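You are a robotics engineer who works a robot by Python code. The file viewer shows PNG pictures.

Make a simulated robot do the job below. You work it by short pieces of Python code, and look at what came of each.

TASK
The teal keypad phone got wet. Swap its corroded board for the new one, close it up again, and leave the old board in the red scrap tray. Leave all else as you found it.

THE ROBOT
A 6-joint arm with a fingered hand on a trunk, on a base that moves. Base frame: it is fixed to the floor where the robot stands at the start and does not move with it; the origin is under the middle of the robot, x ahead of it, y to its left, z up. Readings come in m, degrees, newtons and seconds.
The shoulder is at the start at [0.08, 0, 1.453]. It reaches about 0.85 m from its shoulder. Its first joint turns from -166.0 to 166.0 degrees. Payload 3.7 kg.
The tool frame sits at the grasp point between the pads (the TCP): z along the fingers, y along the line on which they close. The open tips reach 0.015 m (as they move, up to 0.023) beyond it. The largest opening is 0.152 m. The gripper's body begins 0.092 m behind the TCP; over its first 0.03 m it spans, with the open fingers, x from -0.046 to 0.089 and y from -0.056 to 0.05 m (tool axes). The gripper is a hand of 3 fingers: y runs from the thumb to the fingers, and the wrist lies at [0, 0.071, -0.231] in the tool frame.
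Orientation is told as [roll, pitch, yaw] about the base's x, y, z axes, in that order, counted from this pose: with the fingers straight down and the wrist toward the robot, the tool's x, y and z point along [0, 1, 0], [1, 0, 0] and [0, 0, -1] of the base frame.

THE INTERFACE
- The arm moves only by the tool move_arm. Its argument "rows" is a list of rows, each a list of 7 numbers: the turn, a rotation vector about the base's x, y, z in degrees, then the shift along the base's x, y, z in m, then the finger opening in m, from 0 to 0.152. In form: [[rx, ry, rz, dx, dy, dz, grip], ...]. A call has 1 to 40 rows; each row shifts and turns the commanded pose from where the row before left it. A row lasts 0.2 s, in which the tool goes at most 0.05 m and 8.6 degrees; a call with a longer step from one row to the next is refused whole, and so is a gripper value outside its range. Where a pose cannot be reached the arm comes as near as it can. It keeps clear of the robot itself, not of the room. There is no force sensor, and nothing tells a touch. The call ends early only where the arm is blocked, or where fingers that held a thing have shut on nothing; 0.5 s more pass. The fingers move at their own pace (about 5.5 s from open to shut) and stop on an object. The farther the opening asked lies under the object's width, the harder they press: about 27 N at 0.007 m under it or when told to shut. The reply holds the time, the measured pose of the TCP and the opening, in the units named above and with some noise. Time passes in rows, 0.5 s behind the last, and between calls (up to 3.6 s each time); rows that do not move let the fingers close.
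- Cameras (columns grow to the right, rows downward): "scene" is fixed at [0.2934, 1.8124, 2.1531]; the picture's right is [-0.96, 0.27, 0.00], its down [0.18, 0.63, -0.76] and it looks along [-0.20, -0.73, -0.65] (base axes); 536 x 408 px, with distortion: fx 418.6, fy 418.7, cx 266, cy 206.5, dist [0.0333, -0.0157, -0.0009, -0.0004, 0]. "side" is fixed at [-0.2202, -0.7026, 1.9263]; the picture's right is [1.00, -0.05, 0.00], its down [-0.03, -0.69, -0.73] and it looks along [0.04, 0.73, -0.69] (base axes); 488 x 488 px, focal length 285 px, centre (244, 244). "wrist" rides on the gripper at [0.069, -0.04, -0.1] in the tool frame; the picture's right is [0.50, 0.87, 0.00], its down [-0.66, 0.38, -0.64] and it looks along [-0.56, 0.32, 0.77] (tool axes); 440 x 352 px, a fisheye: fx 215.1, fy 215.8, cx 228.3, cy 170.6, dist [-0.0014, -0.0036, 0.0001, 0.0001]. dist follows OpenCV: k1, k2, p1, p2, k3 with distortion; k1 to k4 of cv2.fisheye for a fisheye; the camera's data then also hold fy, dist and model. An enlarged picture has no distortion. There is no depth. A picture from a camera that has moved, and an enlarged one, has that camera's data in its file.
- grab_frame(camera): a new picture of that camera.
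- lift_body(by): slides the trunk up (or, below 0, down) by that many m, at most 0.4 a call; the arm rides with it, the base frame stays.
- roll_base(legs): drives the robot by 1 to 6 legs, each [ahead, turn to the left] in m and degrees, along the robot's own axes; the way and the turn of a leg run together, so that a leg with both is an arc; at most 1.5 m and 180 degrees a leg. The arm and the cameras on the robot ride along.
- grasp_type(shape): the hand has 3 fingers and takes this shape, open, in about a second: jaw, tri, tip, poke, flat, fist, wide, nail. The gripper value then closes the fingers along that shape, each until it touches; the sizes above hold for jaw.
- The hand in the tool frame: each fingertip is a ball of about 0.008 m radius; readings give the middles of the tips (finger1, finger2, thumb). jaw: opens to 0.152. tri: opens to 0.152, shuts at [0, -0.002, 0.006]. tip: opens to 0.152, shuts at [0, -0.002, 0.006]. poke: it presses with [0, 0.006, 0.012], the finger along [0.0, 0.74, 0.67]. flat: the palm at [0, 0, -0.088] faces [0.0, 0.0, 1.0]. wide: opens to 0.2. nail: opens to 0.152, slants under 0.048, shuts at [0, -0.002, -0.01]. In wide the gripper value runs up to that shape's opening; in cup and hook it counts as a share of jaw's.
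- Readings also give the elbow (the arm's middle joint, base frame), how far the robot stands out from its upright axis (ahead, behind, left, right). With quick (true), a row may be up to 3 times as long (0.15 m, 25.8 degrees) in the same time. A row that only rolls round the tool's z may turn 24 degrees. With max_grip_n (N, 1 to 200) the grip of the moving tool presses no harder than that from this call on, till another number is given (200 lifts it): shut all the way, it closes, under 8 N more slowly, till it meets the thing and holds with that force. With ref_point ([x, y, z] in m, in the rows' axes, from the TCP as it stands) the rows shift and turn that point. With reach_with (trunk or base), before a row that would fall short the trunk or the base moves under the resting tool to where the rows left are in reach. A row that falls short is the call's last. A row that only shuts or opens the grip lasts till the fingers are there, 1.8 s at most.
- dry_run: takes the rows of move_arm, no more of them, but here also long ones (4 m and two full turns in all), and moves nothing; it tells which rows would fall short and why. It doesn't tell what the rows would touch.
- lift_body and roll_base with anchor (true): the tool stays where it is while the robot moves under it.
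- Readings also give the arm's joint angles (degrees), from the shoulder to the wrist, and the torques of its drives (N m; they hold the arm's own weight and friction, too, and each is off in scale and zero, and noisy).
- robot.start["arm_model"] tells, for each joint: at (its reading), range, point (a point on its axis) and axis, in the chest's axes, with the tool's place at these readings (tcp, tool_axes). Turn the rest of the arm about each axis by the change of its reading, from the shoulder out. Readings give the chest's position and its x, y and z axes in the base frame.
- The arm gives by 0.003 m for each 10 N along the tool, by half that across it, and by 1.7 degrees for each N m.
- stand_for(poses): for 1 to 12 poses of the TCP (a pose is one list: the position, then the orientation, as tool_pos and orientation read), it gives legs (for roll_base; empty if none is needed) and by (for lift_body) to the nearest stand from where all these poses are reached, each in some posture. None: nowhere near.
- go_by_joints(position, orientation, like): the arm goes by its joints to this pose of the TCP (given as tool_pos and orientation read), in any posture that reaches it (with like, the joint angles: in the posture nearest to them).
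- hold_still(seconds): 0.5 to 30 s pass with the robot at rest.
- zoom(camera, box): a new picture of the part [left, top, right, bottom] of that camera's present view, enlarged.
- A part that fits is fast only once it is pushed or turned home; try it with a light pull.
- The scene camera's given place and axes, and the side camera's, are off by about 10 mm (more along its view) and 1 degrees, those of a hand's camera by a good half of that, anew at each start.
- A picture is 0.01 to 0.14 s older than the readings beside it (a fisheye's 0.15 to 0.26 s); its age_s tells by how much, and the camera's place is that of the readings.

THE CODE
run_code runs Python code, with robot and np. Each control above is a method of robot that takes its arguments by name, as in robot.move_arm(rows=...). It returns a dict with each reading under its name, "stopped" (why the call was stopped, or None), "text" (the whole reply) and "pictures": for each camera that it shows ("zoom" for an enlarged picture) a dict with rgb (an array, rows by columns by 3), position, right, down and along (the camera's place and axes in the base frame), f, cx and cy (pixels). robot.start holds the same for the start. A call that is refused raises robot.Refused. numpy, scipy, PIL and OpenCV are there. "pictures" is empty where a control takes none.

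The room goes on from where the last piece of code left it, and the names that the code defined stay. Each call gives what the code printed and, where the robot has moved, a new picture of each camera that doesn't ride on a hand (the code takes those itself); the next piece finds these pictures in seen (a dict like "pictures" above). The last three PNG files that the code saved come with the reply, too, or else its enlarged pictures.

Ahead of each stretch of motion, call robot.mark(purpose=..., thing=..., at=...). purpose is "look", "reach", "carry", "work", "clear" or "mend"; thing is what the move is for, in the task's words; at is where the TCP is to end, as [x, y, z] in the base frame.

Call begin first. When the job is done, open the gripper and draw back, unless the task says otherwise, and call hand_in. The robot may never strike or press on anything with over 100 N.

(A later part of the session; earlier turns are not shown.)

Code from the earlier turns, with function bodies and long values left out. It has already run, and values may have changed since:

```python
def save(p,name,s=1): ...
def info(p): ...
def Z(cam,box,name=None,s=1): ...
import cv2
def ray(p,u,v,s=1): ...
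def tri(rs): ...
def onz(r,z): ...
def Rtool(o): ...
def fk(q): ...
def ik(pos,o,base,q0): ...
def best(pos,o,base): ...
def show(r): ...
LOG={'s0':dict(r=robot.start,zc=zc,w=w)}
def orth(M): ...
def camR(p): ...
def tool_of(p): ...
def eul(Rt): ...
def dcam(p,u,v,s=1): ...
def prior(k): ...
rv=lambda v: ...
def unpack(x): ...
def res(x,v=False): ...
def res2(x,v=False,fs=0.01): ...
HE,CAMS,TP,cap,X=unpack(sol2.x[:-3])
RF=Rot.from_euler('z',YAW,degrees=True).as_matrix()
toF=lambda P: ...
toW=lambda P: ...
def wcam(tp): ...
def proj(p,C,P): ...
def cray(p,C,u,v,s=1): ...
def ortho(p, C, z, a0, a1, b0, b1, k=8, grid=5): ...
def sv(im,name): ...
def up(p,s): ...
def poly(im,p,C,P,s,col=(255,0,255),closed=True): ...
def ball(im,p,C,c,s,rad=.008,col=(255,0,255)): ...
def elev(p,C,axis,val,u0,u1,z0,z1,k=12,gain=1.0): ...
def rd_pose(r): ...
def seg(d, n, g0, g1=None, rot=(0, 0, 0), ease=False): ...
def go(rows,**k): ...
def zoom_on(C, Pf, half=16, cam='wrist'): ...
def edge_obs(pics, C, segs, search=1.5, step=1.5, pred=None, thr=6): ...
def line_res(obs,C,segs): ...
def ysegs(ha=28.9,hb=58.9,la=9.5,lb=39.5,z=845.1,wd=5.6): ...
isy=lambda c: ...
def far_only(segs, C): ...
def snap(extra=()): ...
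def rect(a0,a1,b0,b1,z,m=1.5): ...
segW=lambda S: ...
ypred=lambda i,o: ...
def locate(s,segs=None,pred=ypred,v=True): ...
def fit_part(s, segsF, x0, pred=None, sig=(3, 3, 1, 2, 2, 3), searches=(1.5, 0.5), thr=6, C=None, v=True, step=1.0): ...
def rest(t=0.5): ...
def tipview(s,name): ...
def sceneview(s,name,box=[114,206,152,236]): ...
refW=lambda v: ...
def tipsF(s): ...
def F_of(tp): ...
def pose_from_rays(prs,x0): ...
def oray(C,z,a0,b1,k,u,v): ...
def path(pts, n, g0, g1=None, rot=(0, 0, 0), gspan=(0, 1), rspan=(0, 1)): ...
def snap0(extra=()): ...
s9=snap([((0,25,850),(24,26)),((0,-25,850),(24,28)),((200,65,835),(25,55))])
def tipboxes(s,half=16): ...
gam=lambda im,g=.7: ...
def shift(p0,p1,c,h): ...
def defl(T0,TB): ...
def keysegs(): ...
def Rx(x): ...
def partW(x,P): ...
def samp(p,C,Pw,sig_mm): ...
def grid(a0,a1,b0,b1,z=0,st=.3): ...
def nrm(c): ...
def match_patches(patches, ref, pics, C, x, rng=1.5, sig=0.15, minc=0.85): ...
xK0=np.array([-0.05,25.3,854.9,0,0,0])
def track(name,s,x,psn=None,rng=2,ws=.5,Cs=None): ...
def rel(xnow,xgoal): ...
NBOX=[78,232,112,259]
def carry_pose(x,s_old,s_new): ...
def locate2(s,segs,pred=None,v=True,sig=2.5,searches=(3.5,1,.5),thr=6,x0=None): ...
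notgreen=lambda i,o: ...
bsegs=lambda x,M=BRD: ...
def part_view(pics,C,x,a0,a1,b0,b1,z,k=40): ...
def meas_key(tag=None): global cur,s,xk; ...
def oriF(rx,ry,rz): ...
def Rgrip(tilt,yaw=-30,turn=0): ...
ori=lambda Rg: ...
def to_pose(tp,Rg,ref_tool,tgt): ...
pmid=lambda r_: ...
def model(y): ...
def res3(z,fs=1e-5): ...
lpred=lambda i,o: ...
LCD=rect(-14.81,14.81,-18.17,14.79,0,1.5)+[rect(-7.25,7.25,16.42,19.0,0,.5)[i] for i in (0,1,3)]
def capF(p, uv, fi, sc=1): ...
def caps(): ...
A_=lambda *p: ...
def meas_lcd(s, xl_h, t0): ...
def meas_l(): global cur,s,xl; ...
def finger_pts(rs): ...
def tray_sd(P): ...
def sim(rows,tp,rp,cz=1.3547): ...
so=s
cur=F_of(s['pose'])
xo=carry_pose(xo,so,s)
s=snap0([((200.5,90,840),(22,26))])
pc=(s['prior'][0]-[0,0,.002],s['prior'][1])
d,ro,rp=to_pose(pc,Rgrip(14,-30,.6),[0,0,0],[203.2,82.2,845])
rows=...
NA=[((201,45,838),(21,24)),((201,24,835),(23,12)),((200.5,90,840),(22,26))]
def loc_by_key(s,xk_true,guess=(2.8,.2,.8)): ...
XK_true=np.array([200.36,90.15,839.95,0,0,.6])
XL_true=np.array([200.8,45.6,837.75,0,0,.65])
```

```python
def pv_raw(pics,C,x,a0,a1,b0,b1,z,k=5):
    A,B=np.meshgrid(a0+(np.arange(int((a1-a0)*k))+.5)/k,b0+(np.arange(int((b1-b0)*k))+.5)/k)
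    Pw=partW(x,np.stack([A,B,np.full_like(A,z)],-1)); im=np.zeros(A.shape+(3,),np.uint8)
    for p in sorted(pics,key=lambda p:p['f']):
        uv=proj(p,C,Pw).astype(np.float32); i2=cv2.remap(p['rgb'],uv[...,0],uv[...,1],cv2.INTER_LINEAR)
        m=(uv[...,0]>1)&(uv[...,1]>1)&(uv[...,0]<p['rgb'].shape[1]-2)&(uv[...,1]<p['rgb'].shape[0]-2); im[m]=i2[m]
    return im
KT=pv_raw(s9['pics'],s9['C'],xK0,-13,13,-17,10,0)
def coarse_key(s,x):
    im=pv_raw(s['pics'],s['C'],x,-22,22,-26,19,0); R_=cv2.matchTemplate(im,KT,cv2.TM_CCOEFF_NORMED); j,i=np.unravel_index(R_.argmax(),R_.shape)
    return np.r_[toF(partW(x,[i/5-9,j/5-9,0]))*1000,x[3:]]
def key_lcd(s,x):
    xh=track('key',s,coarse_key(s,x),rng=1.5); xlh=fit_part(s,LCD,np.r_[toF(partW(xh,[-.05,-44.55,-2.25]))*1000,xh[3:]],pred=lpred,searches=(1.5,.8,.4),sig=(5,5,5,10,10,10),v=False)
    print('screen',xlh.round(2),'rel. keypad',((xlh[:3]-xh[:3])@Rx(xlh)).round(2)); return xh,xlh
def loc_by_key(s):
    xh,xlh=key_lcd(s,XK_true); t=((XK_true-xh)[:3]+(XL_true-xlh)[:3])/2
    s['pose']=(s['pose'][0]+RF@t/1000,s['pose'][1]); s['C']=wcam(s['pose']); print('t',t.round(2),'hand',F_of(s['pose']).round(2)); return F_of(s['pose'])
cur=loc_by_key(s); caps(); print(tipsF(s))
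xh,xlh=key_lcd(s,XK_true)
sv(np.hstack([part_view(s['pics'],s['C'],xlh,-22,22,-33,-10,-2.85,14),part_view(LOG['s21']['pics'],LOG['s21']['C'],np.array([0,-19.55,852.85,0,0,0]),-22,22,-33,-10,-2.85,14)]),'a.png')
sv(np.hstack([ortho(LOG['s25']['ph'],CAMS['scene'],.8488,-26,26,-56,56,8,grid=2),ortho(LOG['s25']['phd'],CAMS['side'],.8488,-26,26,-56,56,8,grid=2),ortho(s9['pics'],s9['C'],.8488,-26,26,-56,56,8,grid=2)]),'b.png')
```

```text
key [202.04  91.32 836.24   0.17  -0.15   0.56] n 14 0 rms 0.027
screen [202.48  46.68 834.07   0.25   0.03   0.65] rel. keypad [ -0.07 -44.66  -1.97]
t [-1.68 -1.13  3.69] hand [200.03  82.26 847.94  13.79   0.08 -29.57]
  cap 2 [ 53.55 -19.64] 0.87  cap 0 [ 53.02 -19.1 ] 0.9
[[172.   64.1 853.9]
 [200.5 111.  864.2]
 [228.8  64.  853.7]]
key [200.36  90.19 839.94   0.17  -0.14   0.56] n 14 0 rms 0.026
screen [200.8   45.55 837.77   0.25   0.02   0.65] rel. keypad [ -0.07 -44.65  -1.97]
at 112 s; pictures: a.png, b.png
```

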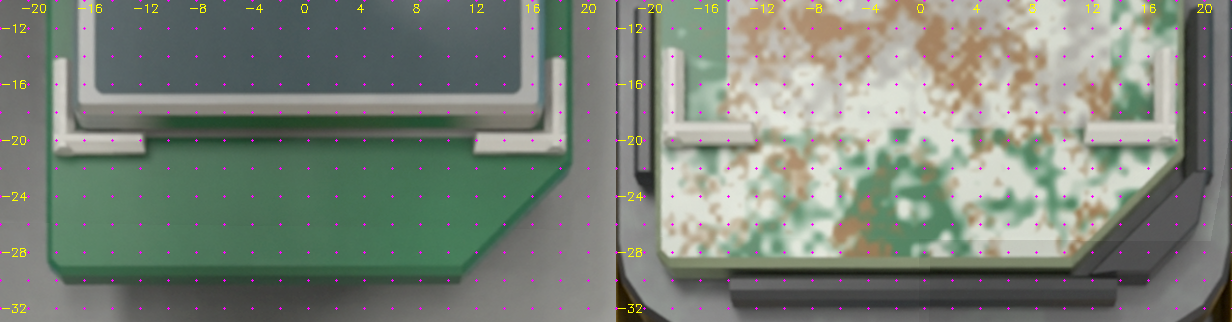

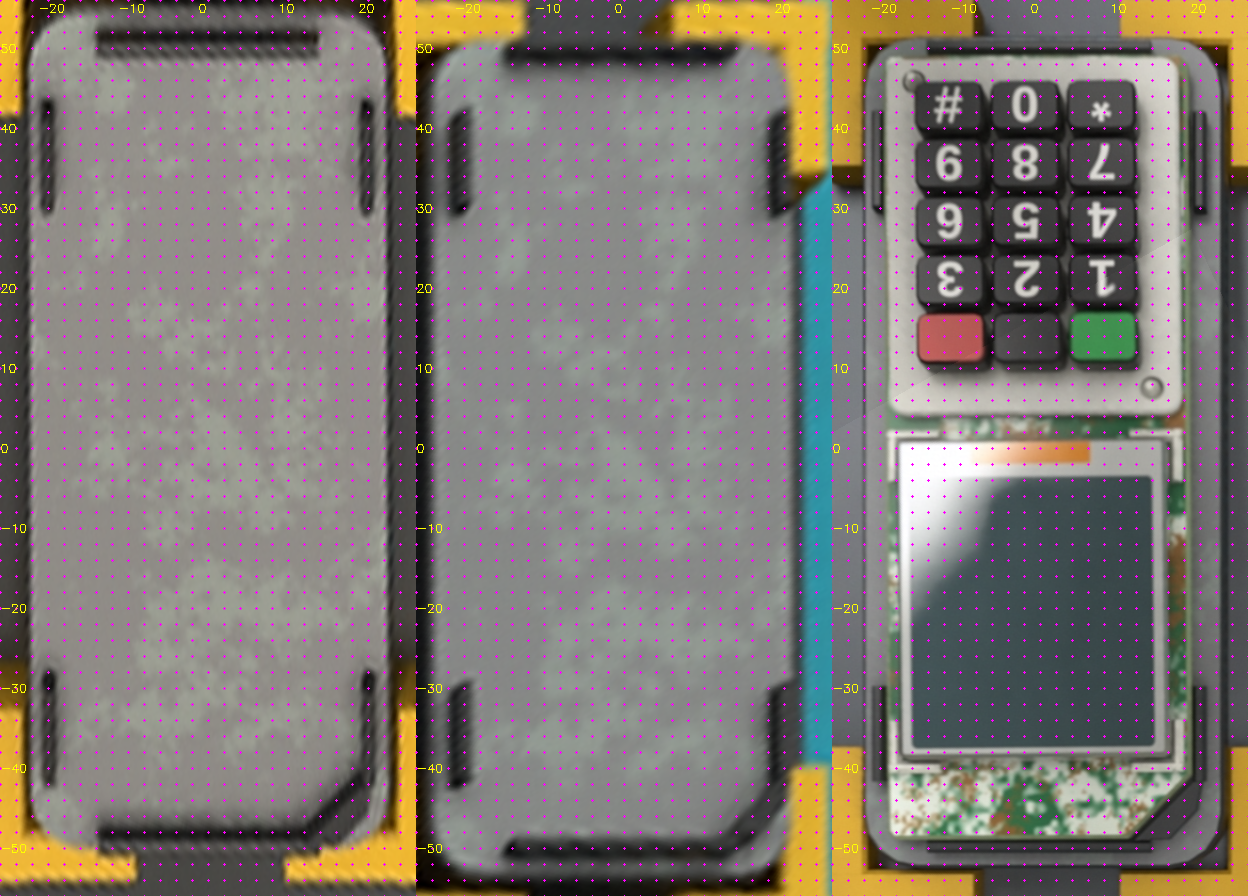

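```python
rest()
s=snap0(NA); cur=loc_by_key(s); caps()
HG=toF(partW([200.7,65.15,835,0,0,.6],[0,17.0,-.7]))*1000; print(HG)
d=HG+[0,0,1.2]-cur[:3]
r=go(path([[d[0]*.9,d[1]*.9,d[2]*.4],d],6,0.048,rot=(.2,0,.1))+seg([0,0,0],3,0.048))
s=snap0(NA); cur=loc_by_key(s); caps(); print(tipsF(s))
save(zoom_on(s['C'],(201,65,840),(36,50)),'a.png',2); s['sc']=sceneview(s,'b.png',NBOX)
```

```text
rest t 112.9 [202.06  82.66 844.6   13.72  -0.04 -29.65] grip 0.0489 [[28.0, 16.4, -10.1], [-27.9, 15.3, -8.9], [0.0, -33.1, -10.0]] [32.4 31.8 33.1] tau [0.23, 13.25, 1.11, 4.9, -0.5, 0.43, 0.02]
key [202.77  90.44 838.78   0.21  -0.25   0.43] n 14 0 rms 0.029
screen [203.1   45.75 836.65   0.24  -0.09   0.52] rel. keypad [ -0.07 -44.7   -1.94]
t [-2.36 -0.22  1.13] hand [199.47  83.07 845.79  13.77  -0.01 -29.64]
  cap 2 [ 53.55 -19.64] 0.87  cap 0 [ 53.02 -19.1 ] 0.9
[200.522   82.1491 834.3   ]
stopped: None | t 114.8 | F pose [202.05  82.05 835.7   13.72  -0.04 -29.65] | grip 0.0489 chest z 1.3547
  tips [[28.0, 16.4, -10.1], [-27.9, 15.3, -8.9], [0.0, -33.1, -10.0]] r [32.4 31.8 33.1]
  q [-36.4, 35.9, 0.0, 55.2, -26.5, -67.5, -107.7] tau [0.22, 13.53, 1.19, 4.78, -0.5, 0.44, 0.0]
key [202.28  91.06 839.82   0.08  -0.21   0.58] n 13 0 rms 0.017
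screen [202.63  46.55 837.5    0.37  -0.13   0.56] rel. keypad [ -0.09 -44.53  -2.03]
t [-1.88 -0.93  0.19] hand [199.92  82.09 836.03  13.79  -0.04 -29.62]
  cap 2 [ 53.43 -19.72] 0.78  cap 0 [ 53.02 -19.1 ] 0.9
[[171.8  63.9 842. ]
 [200.4 110.9 852.3]
 [228.7  63.8 841.9]]
at 115 s; pictures: scene, side, a.png, b.png
```

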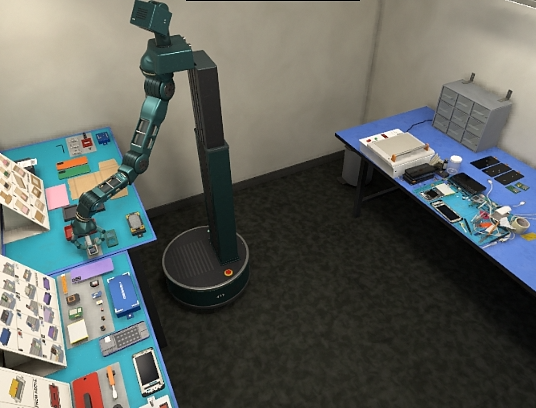

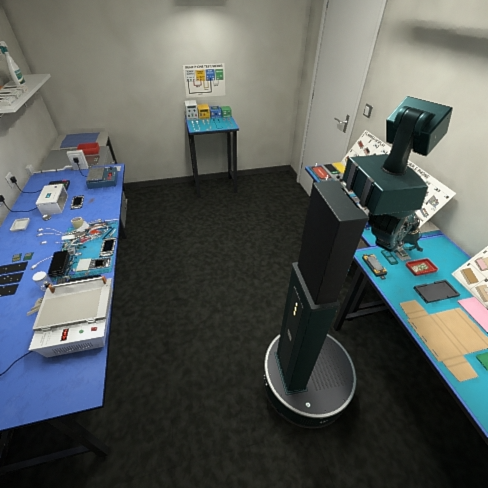

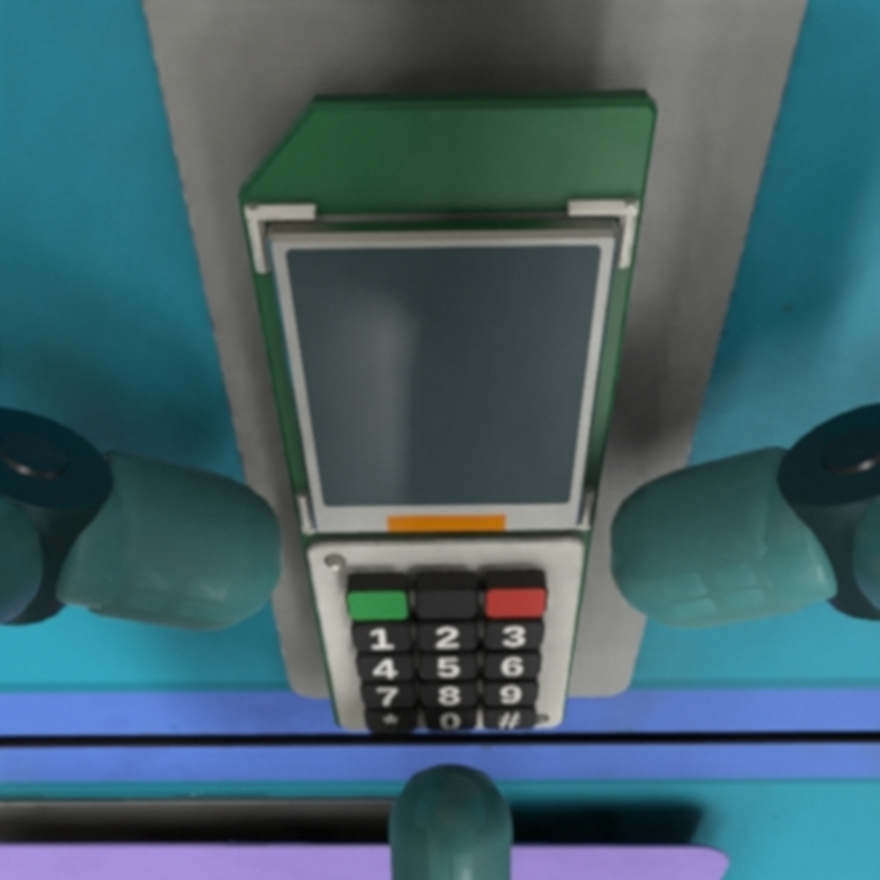

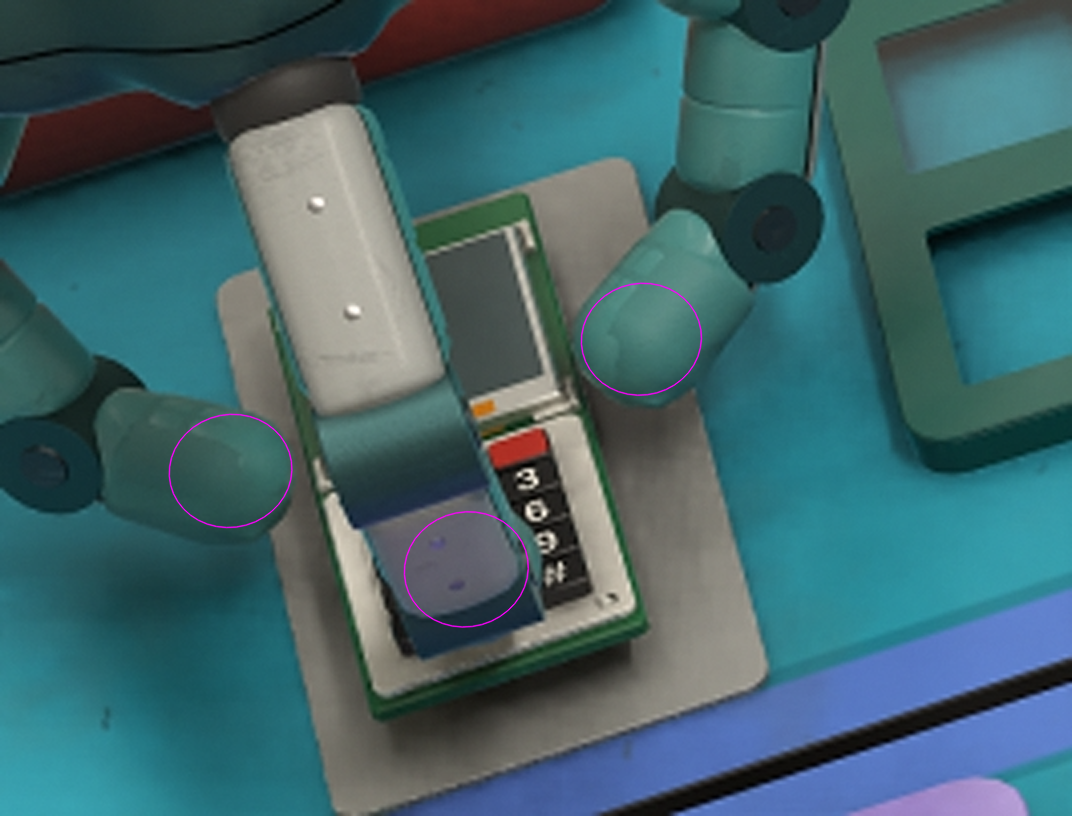

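```python
PM=toF(partW([200.7,65.15,835,0,0,.6],[0,-.2,5.5]))*1000
d,ro,rp=to_pose(s['pose'],Rgrip(17,-30,.6),pmid(29.6),PM); print(d,ro)
r=go(seg(d,3,0.048,rot=ro)+seg([0,0,0],3,0.048),ref_point=rp)
s=snap0(NA); cur=loc_by_key(s); caps(); print(tipsF(s))
d,ro,rp=to_pose(s['pose'],Rgrip(17,-30,.6),pmid(29.6),PM); print('left',d,ro)
save(zoom_on(s['C'],(201,65,840),(36,50)),'a.png',2); s['sc']=sceneview(s,'b.png',NBOX)
```

```text
[ 0.6871 -0.3605 -1.8122] [3.2078 0.1529 0.2416]
stopped: None | t 116.1 | F pose [203.5   81.67 834.5   17.01   0.07 -29.35] | grip 0.0489 chest z 1.3547
  tips [[28.0, 16.4, -10.1], [-27.9, 15.3, -8.9], [0.0, -33.1, -10.0]] r [32.4 31.8 33.1]
  q [-35.1, 34.3, 0.0, 57.5, -23.3, -65.8, -108.8] tau [0.2, 13.88, 0.99, 4.63, -0.44, 0.47, 0.03]
key [203.01  89.27 839.43   0.09  -0.14   0.52] n 13 0 rms 0.016
screen [203.3   44.77 837.15   0.19  -0.08   0.49] rel. keypad [ -0.09 -44.51  -2.13]
t [-2.57  0.86  0.56] hand [200.23  82.91 834.6   17.09   0.03 -29.35]
  cap 2 [ 53.43 -19.72] 0.79  cap 0 [ 53.02 -19.1 ] 0.9
[[172.2  64.3 839.5]
 [200.6 110.7 852.5]
 [229.1  64.5 839.4]]
left [ 0.2997 -0.8452  0.5985] [-0.0898  0.1614 -0.0304]
at 116 s; pictures: scene, side, a.png, b.png
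```

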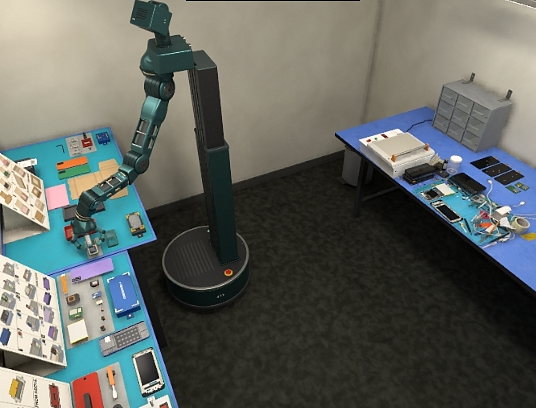

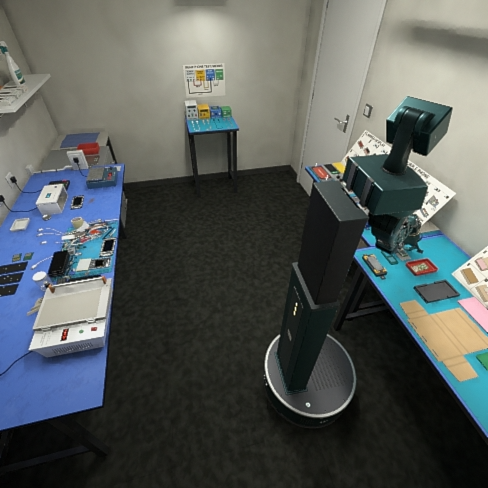

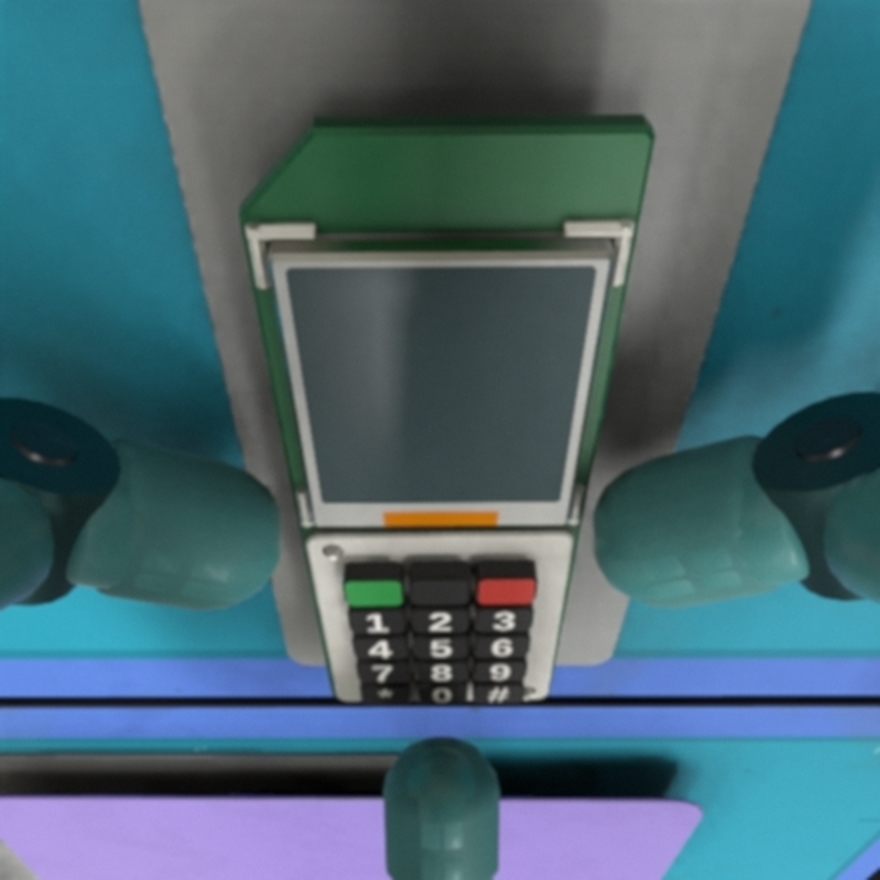

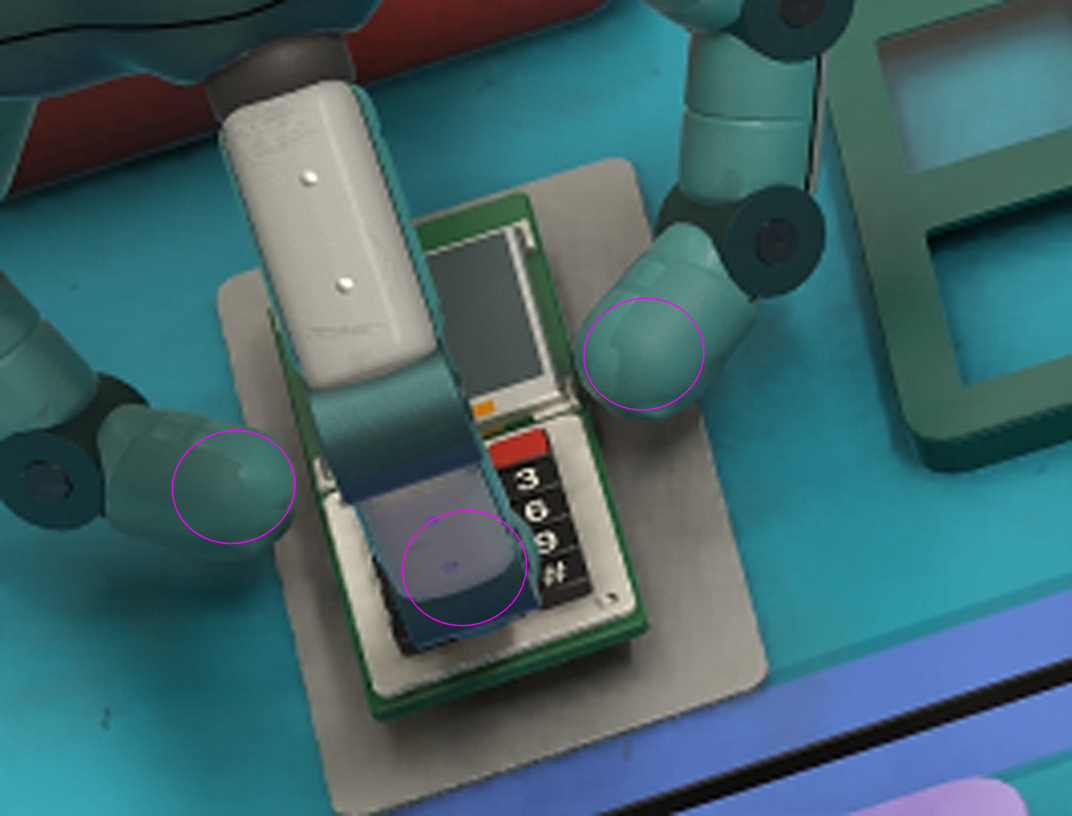

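```python
r=go(seg([0,0,0],1,0.034)+seg([0,0,0],3,0.034),max_grip_n=5)
so=s; s=snap0(NA); s['sc']=Z('scene',NBOX,'b.png',2); LOG['s27']=s
s['pose']=so['pose']; s['C']=so['C']
xh,xlh=key_lcd(s,XK_true); caps(); print(tipsF(s))
save(zoom_on(s['C'],(201,65,840),(36,50)),'a.png',2)
```

```text
stopped: None | t 117.8 | F pose [203.5   81.67 834.5   17.01   0.07 -29.35] | grip 0.0385 chest z 1.3547
  tips [[24.4, 15.3, -10.7], [-22.5, 12.6, -10.5], [-0.5, -28.8, -8.7]] r [28.8 25.8 28.8]
  q [-35.1, 34.3, 0.0, 57.5, -23.3, -65.8, -108.8] tau [0.25, 13.36, 1.18, 4.86, -0.44, 0.52, 0.02]
key [199.28  90.51 842.16   2.02  -0.49   1.41] n 11 0 rms 0.016
screen [200.39  45.66 838.31   2.13  -0.45   1.77] rel. keypad [ -0.3  -44.97  -2.18]
  cap 2 [ 48.9  -18.43] 0.82  cap 0 [ 50.29 -18.58] 0.93
[[174.9  66.6 840.8]
 [200.3 104.5 852.2]
 [225.6  67.3 838.9]]
at 118 s; pictures: scene, side, b.png, a.png
```

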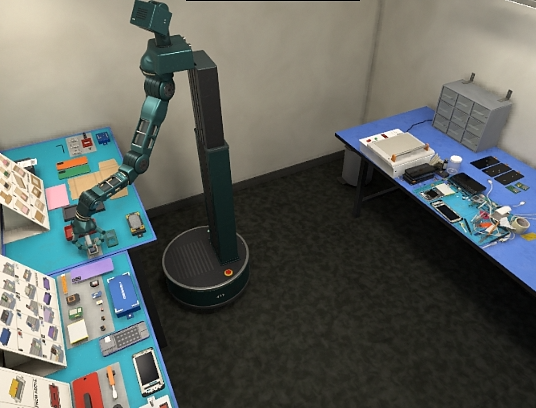

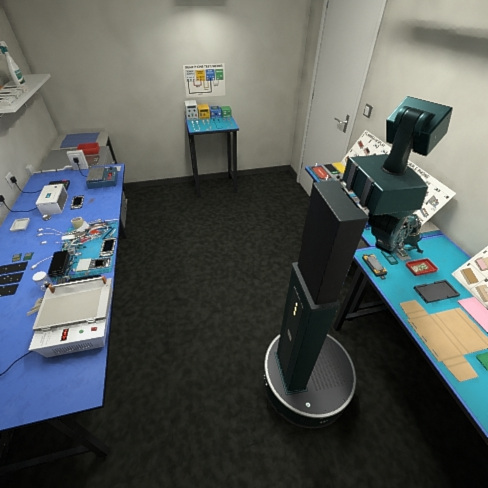

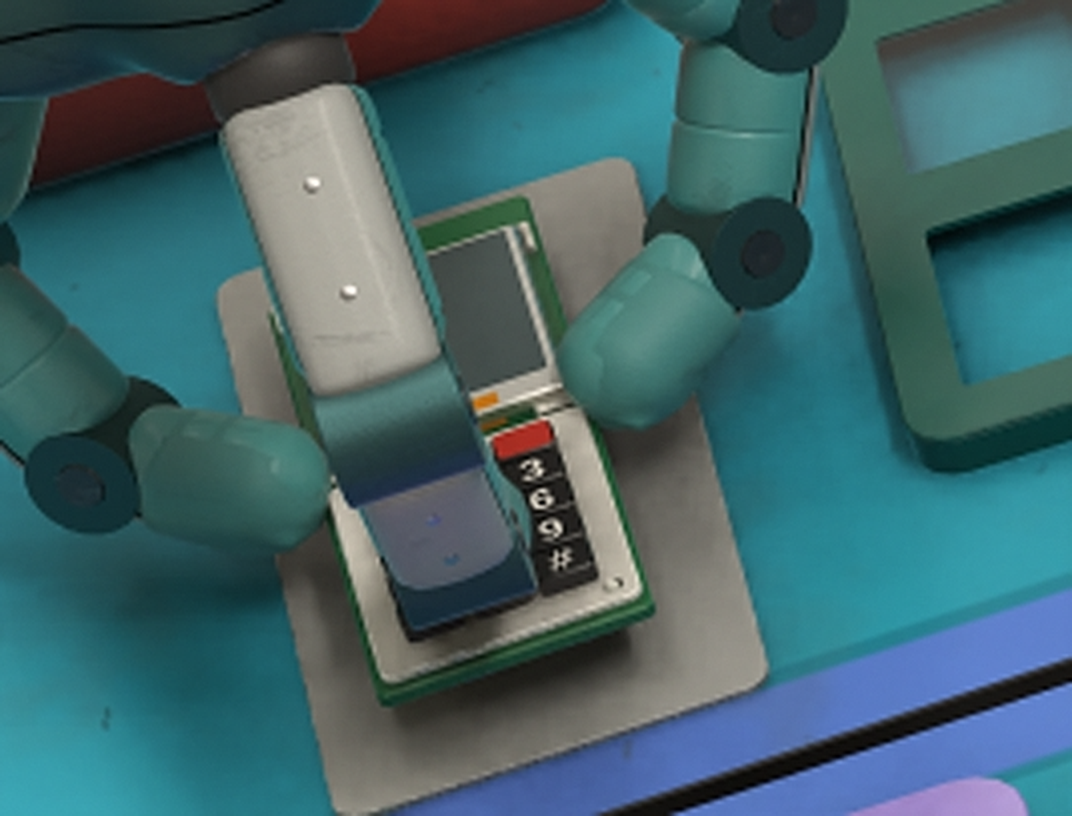

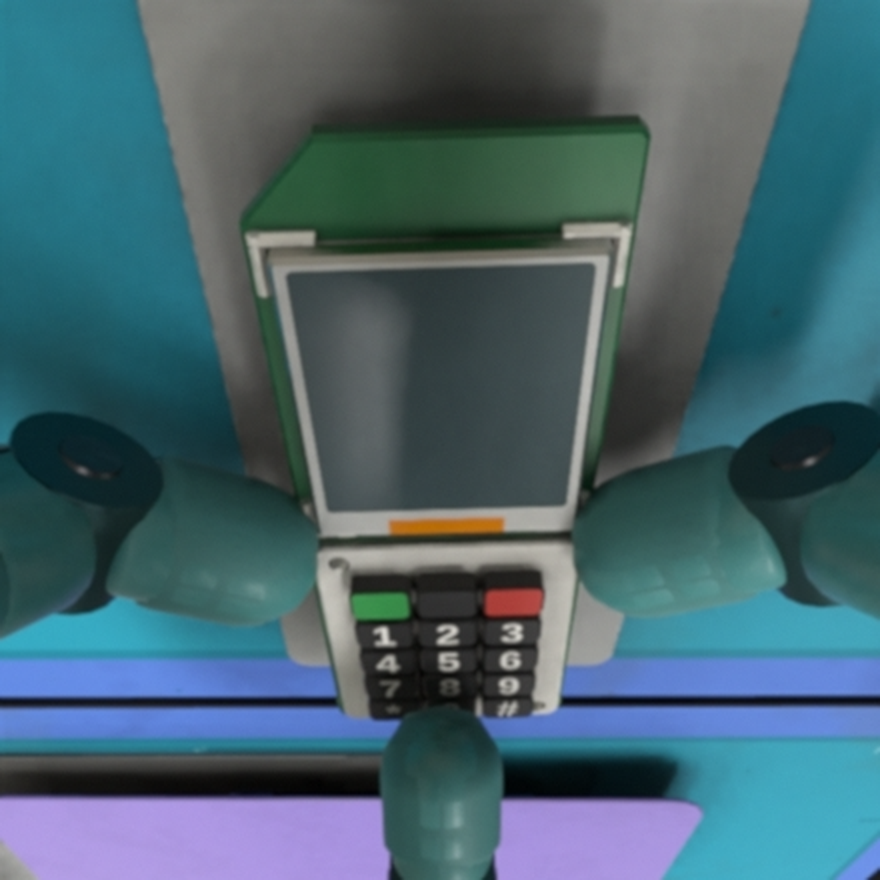

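```python
robot.mark(purpose='carry',thing='new board',at=toW([0,.018,.849]).tolist())
r=go(seg([0,0,10],5,0.034,ease=True)+seg([0,0,0],2,0.034))
NA2=[((201,45,848),(21,24)),((201,24,845),(23,12)),((200.5,90,852),(22,26))]
so=s; s=snap0(NA2); s['sc']=Z('scene',NBOX,'b.png',2); LOG['s28']=s
print('expected',carry_pose(xh,so,s).round(2),carry_pose(xlh,so,s).round(2))
xh,xlh=key_lcd(s,carry_pose(xh,so,s)); caps()
save(zoom_on(s['C'],(201,65,850),(36,50)),'a.png',2)
```

```text
stopped: None | t 119.7 | F pose [204.64  81.25 844.5   17.01   0.07 -29.35] | grip 0.039 chest z 1.3547
  tips [[24.4, 15.3, -10.7], [-22.5, 12.6, -10.5], [-0.5, -28.8, -8.7]] r [28.8 25.8 28.8]
  q [-34.9, 34.2, 0.0, 60.0, -22.8, -68.0, -109.9] tau [0.14, 13.21, 1.2, 4.82, -0.43, 0.53, 0.01]
expected [202.66  89.54 852.84   2.07  -0.52   1.44] [203.8   44.7  848.96   2.18  -0.48   1.8 ]
key [202.73  89.08 853.89   4.65  -0.29   1.4 ] n 11 0 rms 0.018
screen [203.81  44.48 847.93   4.79  -0.25   1.73] rel. keypad [ -0.28 -44.95  -2.21]
  cap 2 [ 48.9  -18.43] 0.92  cap 0 [ 50.29 -18.58] 0.94
at 120 s; pictures: scene, side, b.png, a.png
```

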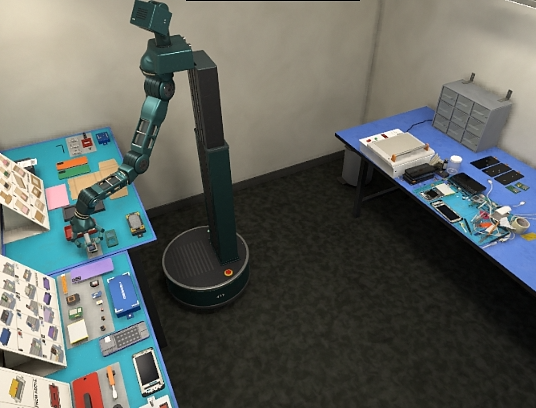

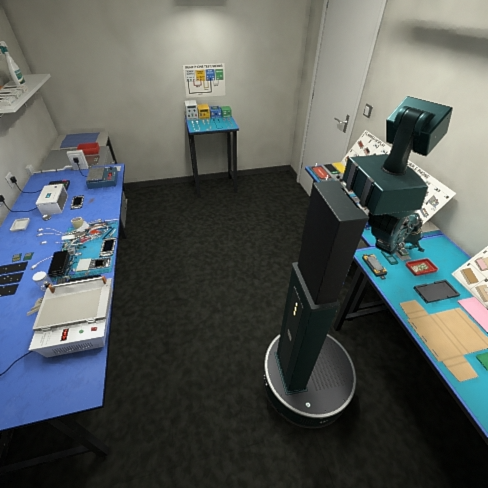

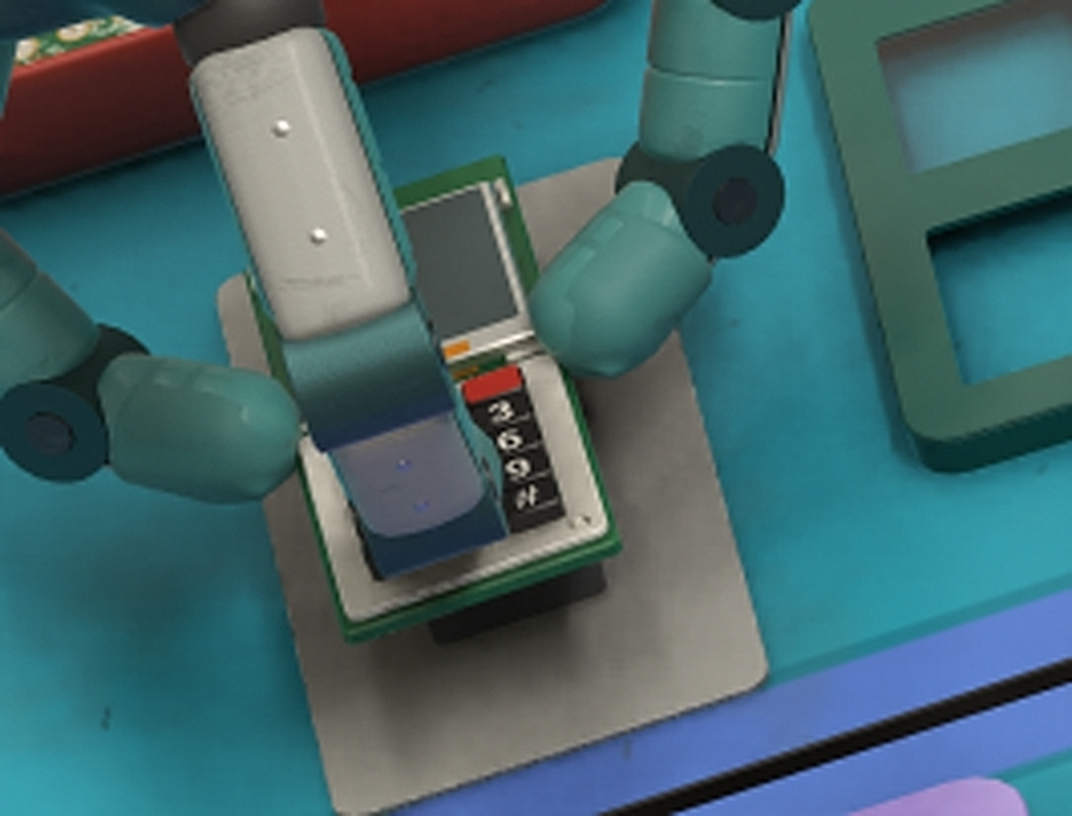

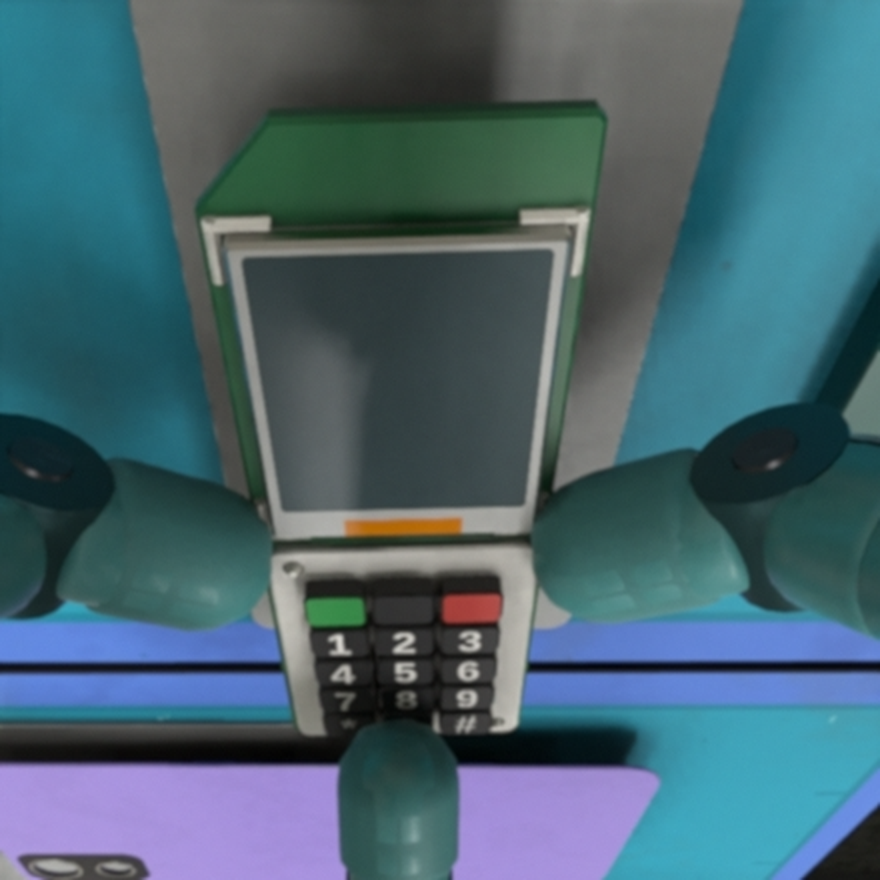

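```python
BE=[A_((18.75,-39,-.5),(18.75,-12,-.5)),A_((-18.75,-12,-.5),(-18.75,-46,-.5)),A_((-17,-48.7,-2.4),(10,-48.7,-2.4)),
    A_((16,-38.8,1),(12.3,-38.8,1)),A_((-12.3,-38.8,1),(-16,-38.8,1)),A_((18.75,20,-.5),(18.75,44,-.5)),A_((-18.75,44,-.5),(-18.75,20,-.5))]
isg=lambda c:c[1]>1.18*c[0] and c[1]>1.08*c[2]
bpred=lambda i,o:(isg(i)!=isg(o)) or (i[0]>o[0]+40)
def board_from(xh,xlh):
    ro=(xh[3:]+xlh[3:])/2; p=(toF(partW(xlh,[0,19.3,-2.85]))+toF(partW(xh,[0,-25.5,-4.95])))/2*1000; return np.r_[p,ro]
def fit_board(s,xh,xlh): return fit_part(s,BE,board_from(xh,xlh),pred=bpred,sig=(1,1,.01,.01,.01,1),searches=(.9,.5),thr=3)
xn=fit_board(s,xh,xlh)
print('old board, same edges:'); fit_part(LOG['s21'],BE[2:3]+BE[:2],[-.32,.01,850,0,0,0],sig=(1,1,.01,.01,.01,1),searches=(.5,.4),thr=3)
xg=np.array([.3,-.2,858,0,0,0.]); d,ro=rel(xn,xg); cur=F_of(s['pose'])
rows=path([[-20,-6,13],[d[0]/2,d[1]/2,20],[d[0]+12,d[1]+4,d[2]+7],d],24,0.034,rot=ro,rspan=(0,.5))+seg([0,0,0],3,0.034)
rp=refW(xn[:3]-cur[:3]); sim(rows,s['pose'],rp)
r=go(rows,ref_point=rp)
def meas_n(z):
    global s,cur,xh,xlh,xn
    so=s; s=snap([((0,-19.5,z+3),(21,24)),((0,-42,z),(23,12)),((0,25,z+5),(22,26))]); s['sc']=Z('scene',[118,206,152,236]); cur=locate(s)
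    xh,xlh=key_lcd(s,carry_pose(xh,so,s)); xn=fit_board(s,xh,xlh); track('key',s,xh,s['sc'])
    save(zoom_on(s['C'],(0,-5,z),(33,50)),'a.png',2); save(s['sc'],'b.png',2)
meas_n(858); LOG['s29']=s
```

```text
part [203.57  64.24 846.79   4.72  -0.27   1.55] n 140 {0: (0.0, 27), 1: (0.15, 34), 2: (0.02, 27), 4: (0.46, 4), 5: (0.09, 24), 6: (0.1, 24)}
old board, same edges:
part [ -0.23   0.32 850.    -0.    -0.     0.02] n 88 {0: (0.0, 27), 1: (-0.08, 27), 2: (0.06, 34)}
margin 20.1 err 0.0 end q [ -48.    2.    0.  112.  -30.  -94. -108.] [  0.8  17.3 855.   12.4  -0.1 -30.9] max turn 0.5437890174616681
stopped: None | t 125.6 | F pose [ -0.23  17.47 852.8   12.55   0.25 -30.8 ] | grip 0.0389 chest z 1.3547
  tips [[24.4, 15.3, -10.7], [-22.5, 12.6, -10.5], [-0.5, -28.8, -8.7]] r [28.8 25.8 28.8]
  q [-48.3, 1.4, 0.0, 112.3, -29.9, -94.4, -107.9] tau [0.32, 6.45, 1.31, 4.63, -0.54, 0.43, 0.01]
located [ -0.65  17.55 853.85  12.26   0.34 -30.71] prior [ -0.13  18.01 853.73  12.57   0.27 -30.79] n 104 {0: 0.22, 1: 0.06, 2: -0.03, 4: -0.01, 5: 0.07, 6: -0.11, 7: 0.01, 8: 0.19, 9: 0.09, 10: -0.09, 12: -0.0, 13: 0.05, 14: -0.1, 15: 0.04}
key [ -1.11  25.45 862.16   0.95   0.54  -0.17] n 11 0 rms 0.034
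screen [ -1.13 -19.6  859.23   1.08   0.74   0.3 ] rel. keypad [ -0.22 -45.1   -2.08]
part [ -0.96   0.03 856.76   1.01   0.64   0.1 ] n 139 {0: (-0.06, 27), 1: (0.13, 33), 2: (0.04, 27), 3: (0.4, 4), 4: (0.44, 4), 5: (0.09, 24), 6: (0.11, 20)}
key [ -1.11  25.53 862.1    0.98   0.57  -0.14] n 11 1 rms 0.035
at 126 s; pictures: scene, side, a.png, b.png
```

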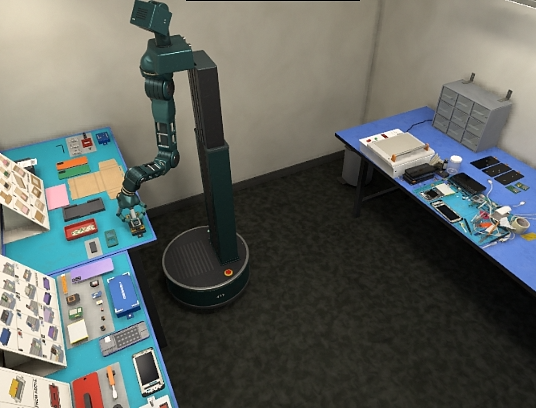

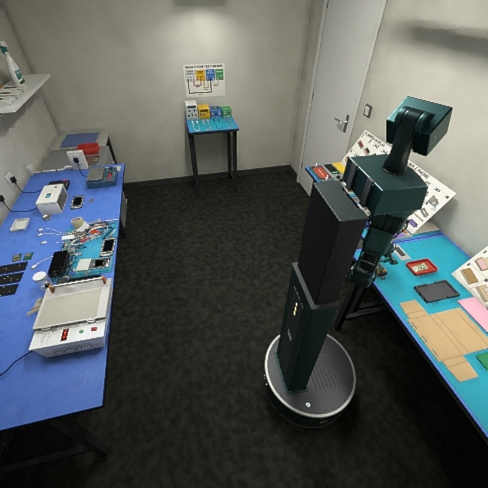

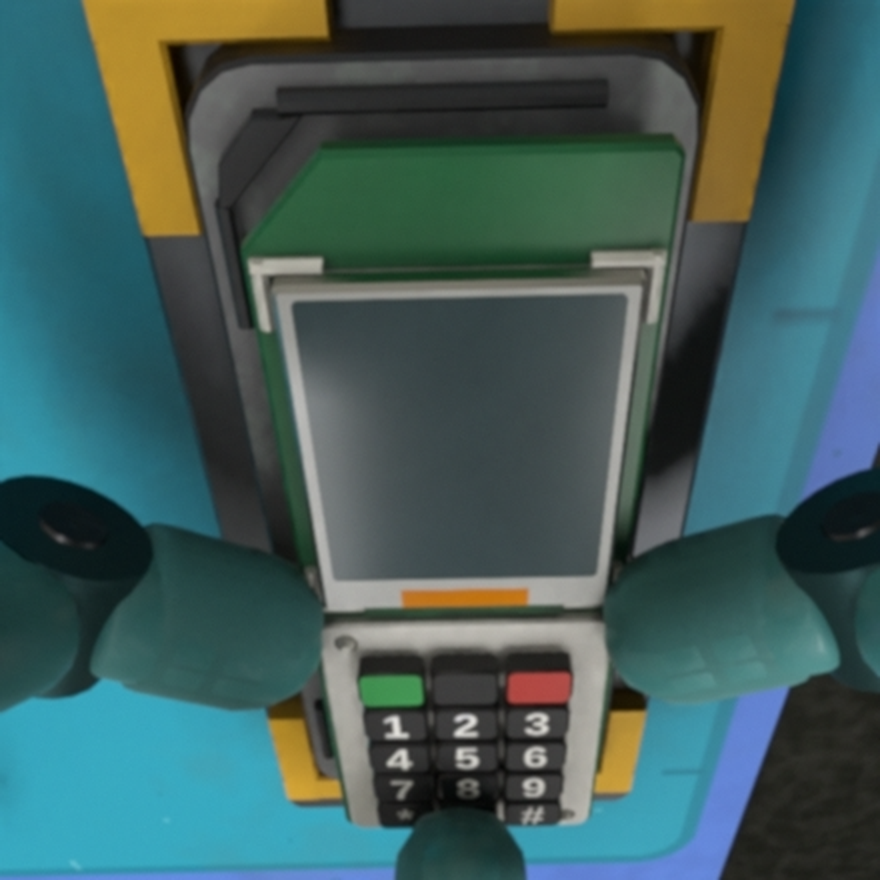

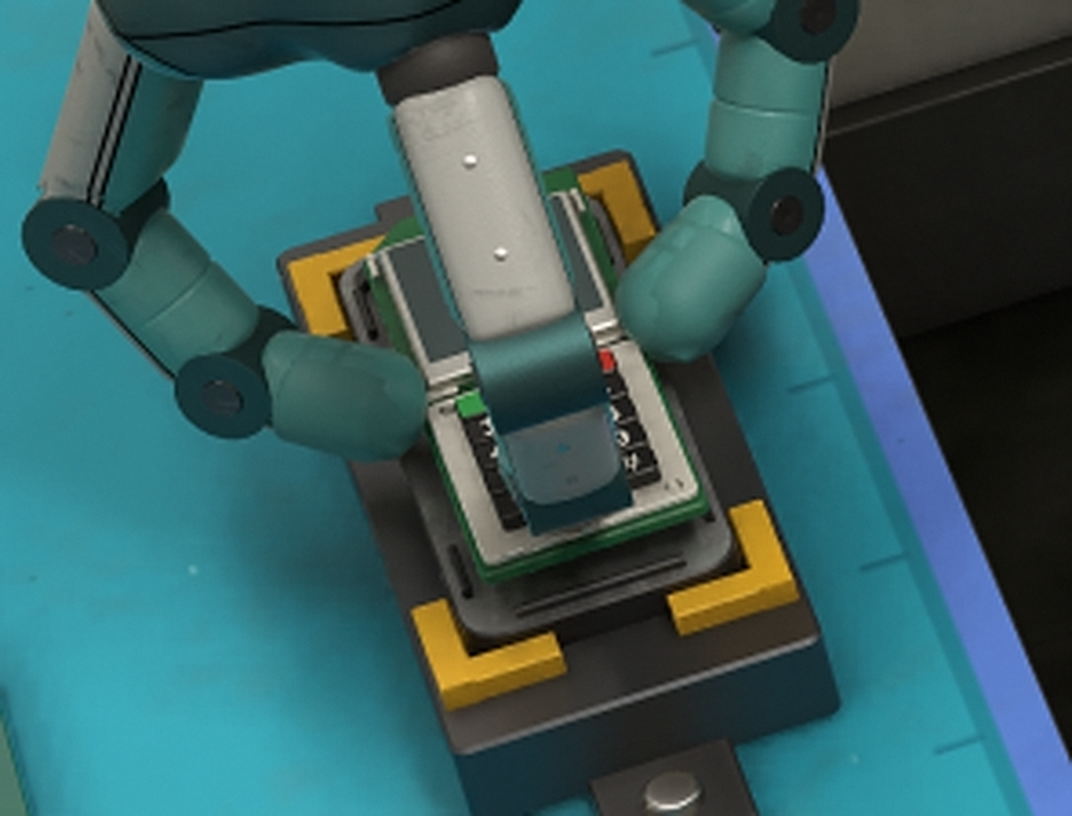

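```python
NG=np.array([0.05,-.05,850,0,0,0.])
d,ro=rel(xn,NG+[0,0,3.0,0,0,0])
r=go(path([[d[0]*.9,d[1]*.9,d[2]*.35],d],4,0.034,rot=ro,rspan=(0,.6))+seg([0,0,0],3,0.034),ref_point=refW(xn[:3]-cur[:3]))
meas_n(853); print('to goal',(NG-xn).round(2))
```

```text
stopped: None | t 127.5 | F pose [  1.09  16.91 850.3   11.43  -0.46 -30.58] | grip 0.0387 chest z 1.3547
  tips [[24.4, 15.3, -10.7], [-22.5, 12.6, -10.5], [-0.5, -28.8, -8.7]] r [28.8 25.8 28.8]
  q [-49.0, 1.5, 0.0, 111.4, -31.4, -93.8, -107.3] tau [0.32, 6.07, 1.24, 4.62, -0.57, 0.44, -0.01]
located [  0.9   17.2  850.62  11.31  -0.47 -30.56] prior [  0.84  17.14 849.93  11.52  -0.5  -30.59] n 104 {0: 0.2, 1: 0.08, 2: -0.11, 4: 0.0, 5: 0.06, 6: -0.11, 7: 0.04, 8: 0.2, 9: 0.09, 10: -0.11, 12: -0.02, 13: 0.05, 14: -0.1, 15: 0.03}
key [  0.23  25.27 858.71   0.04  -0.58  -0.16] n 12 0 rms 0.033
screen [  0.25 -19.85 856.5    0.19  -0.39   0.32] rel. keypad [ -0.24 -45.13  -2.06]
part [  0.51  -0.26 853.72   0.12  -0.48   0.15] n 143 {0: (-0.02, 27), 1: (0.1, 34), 2: (0.05, 27), 3: (0.42, 4), 4: (0.43, 4), 5: (0.06, 24), 6: (0.09, 23)}
key [  0.23  25.32 858.67   0.06  -0.59  -0.17] n 12 1 rms 0.034
to goal [-0.46  0.21 -3.72 -0.12  0.48 -0.15]
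at 128 s; pictures: scene, side, a.png, b.png
```

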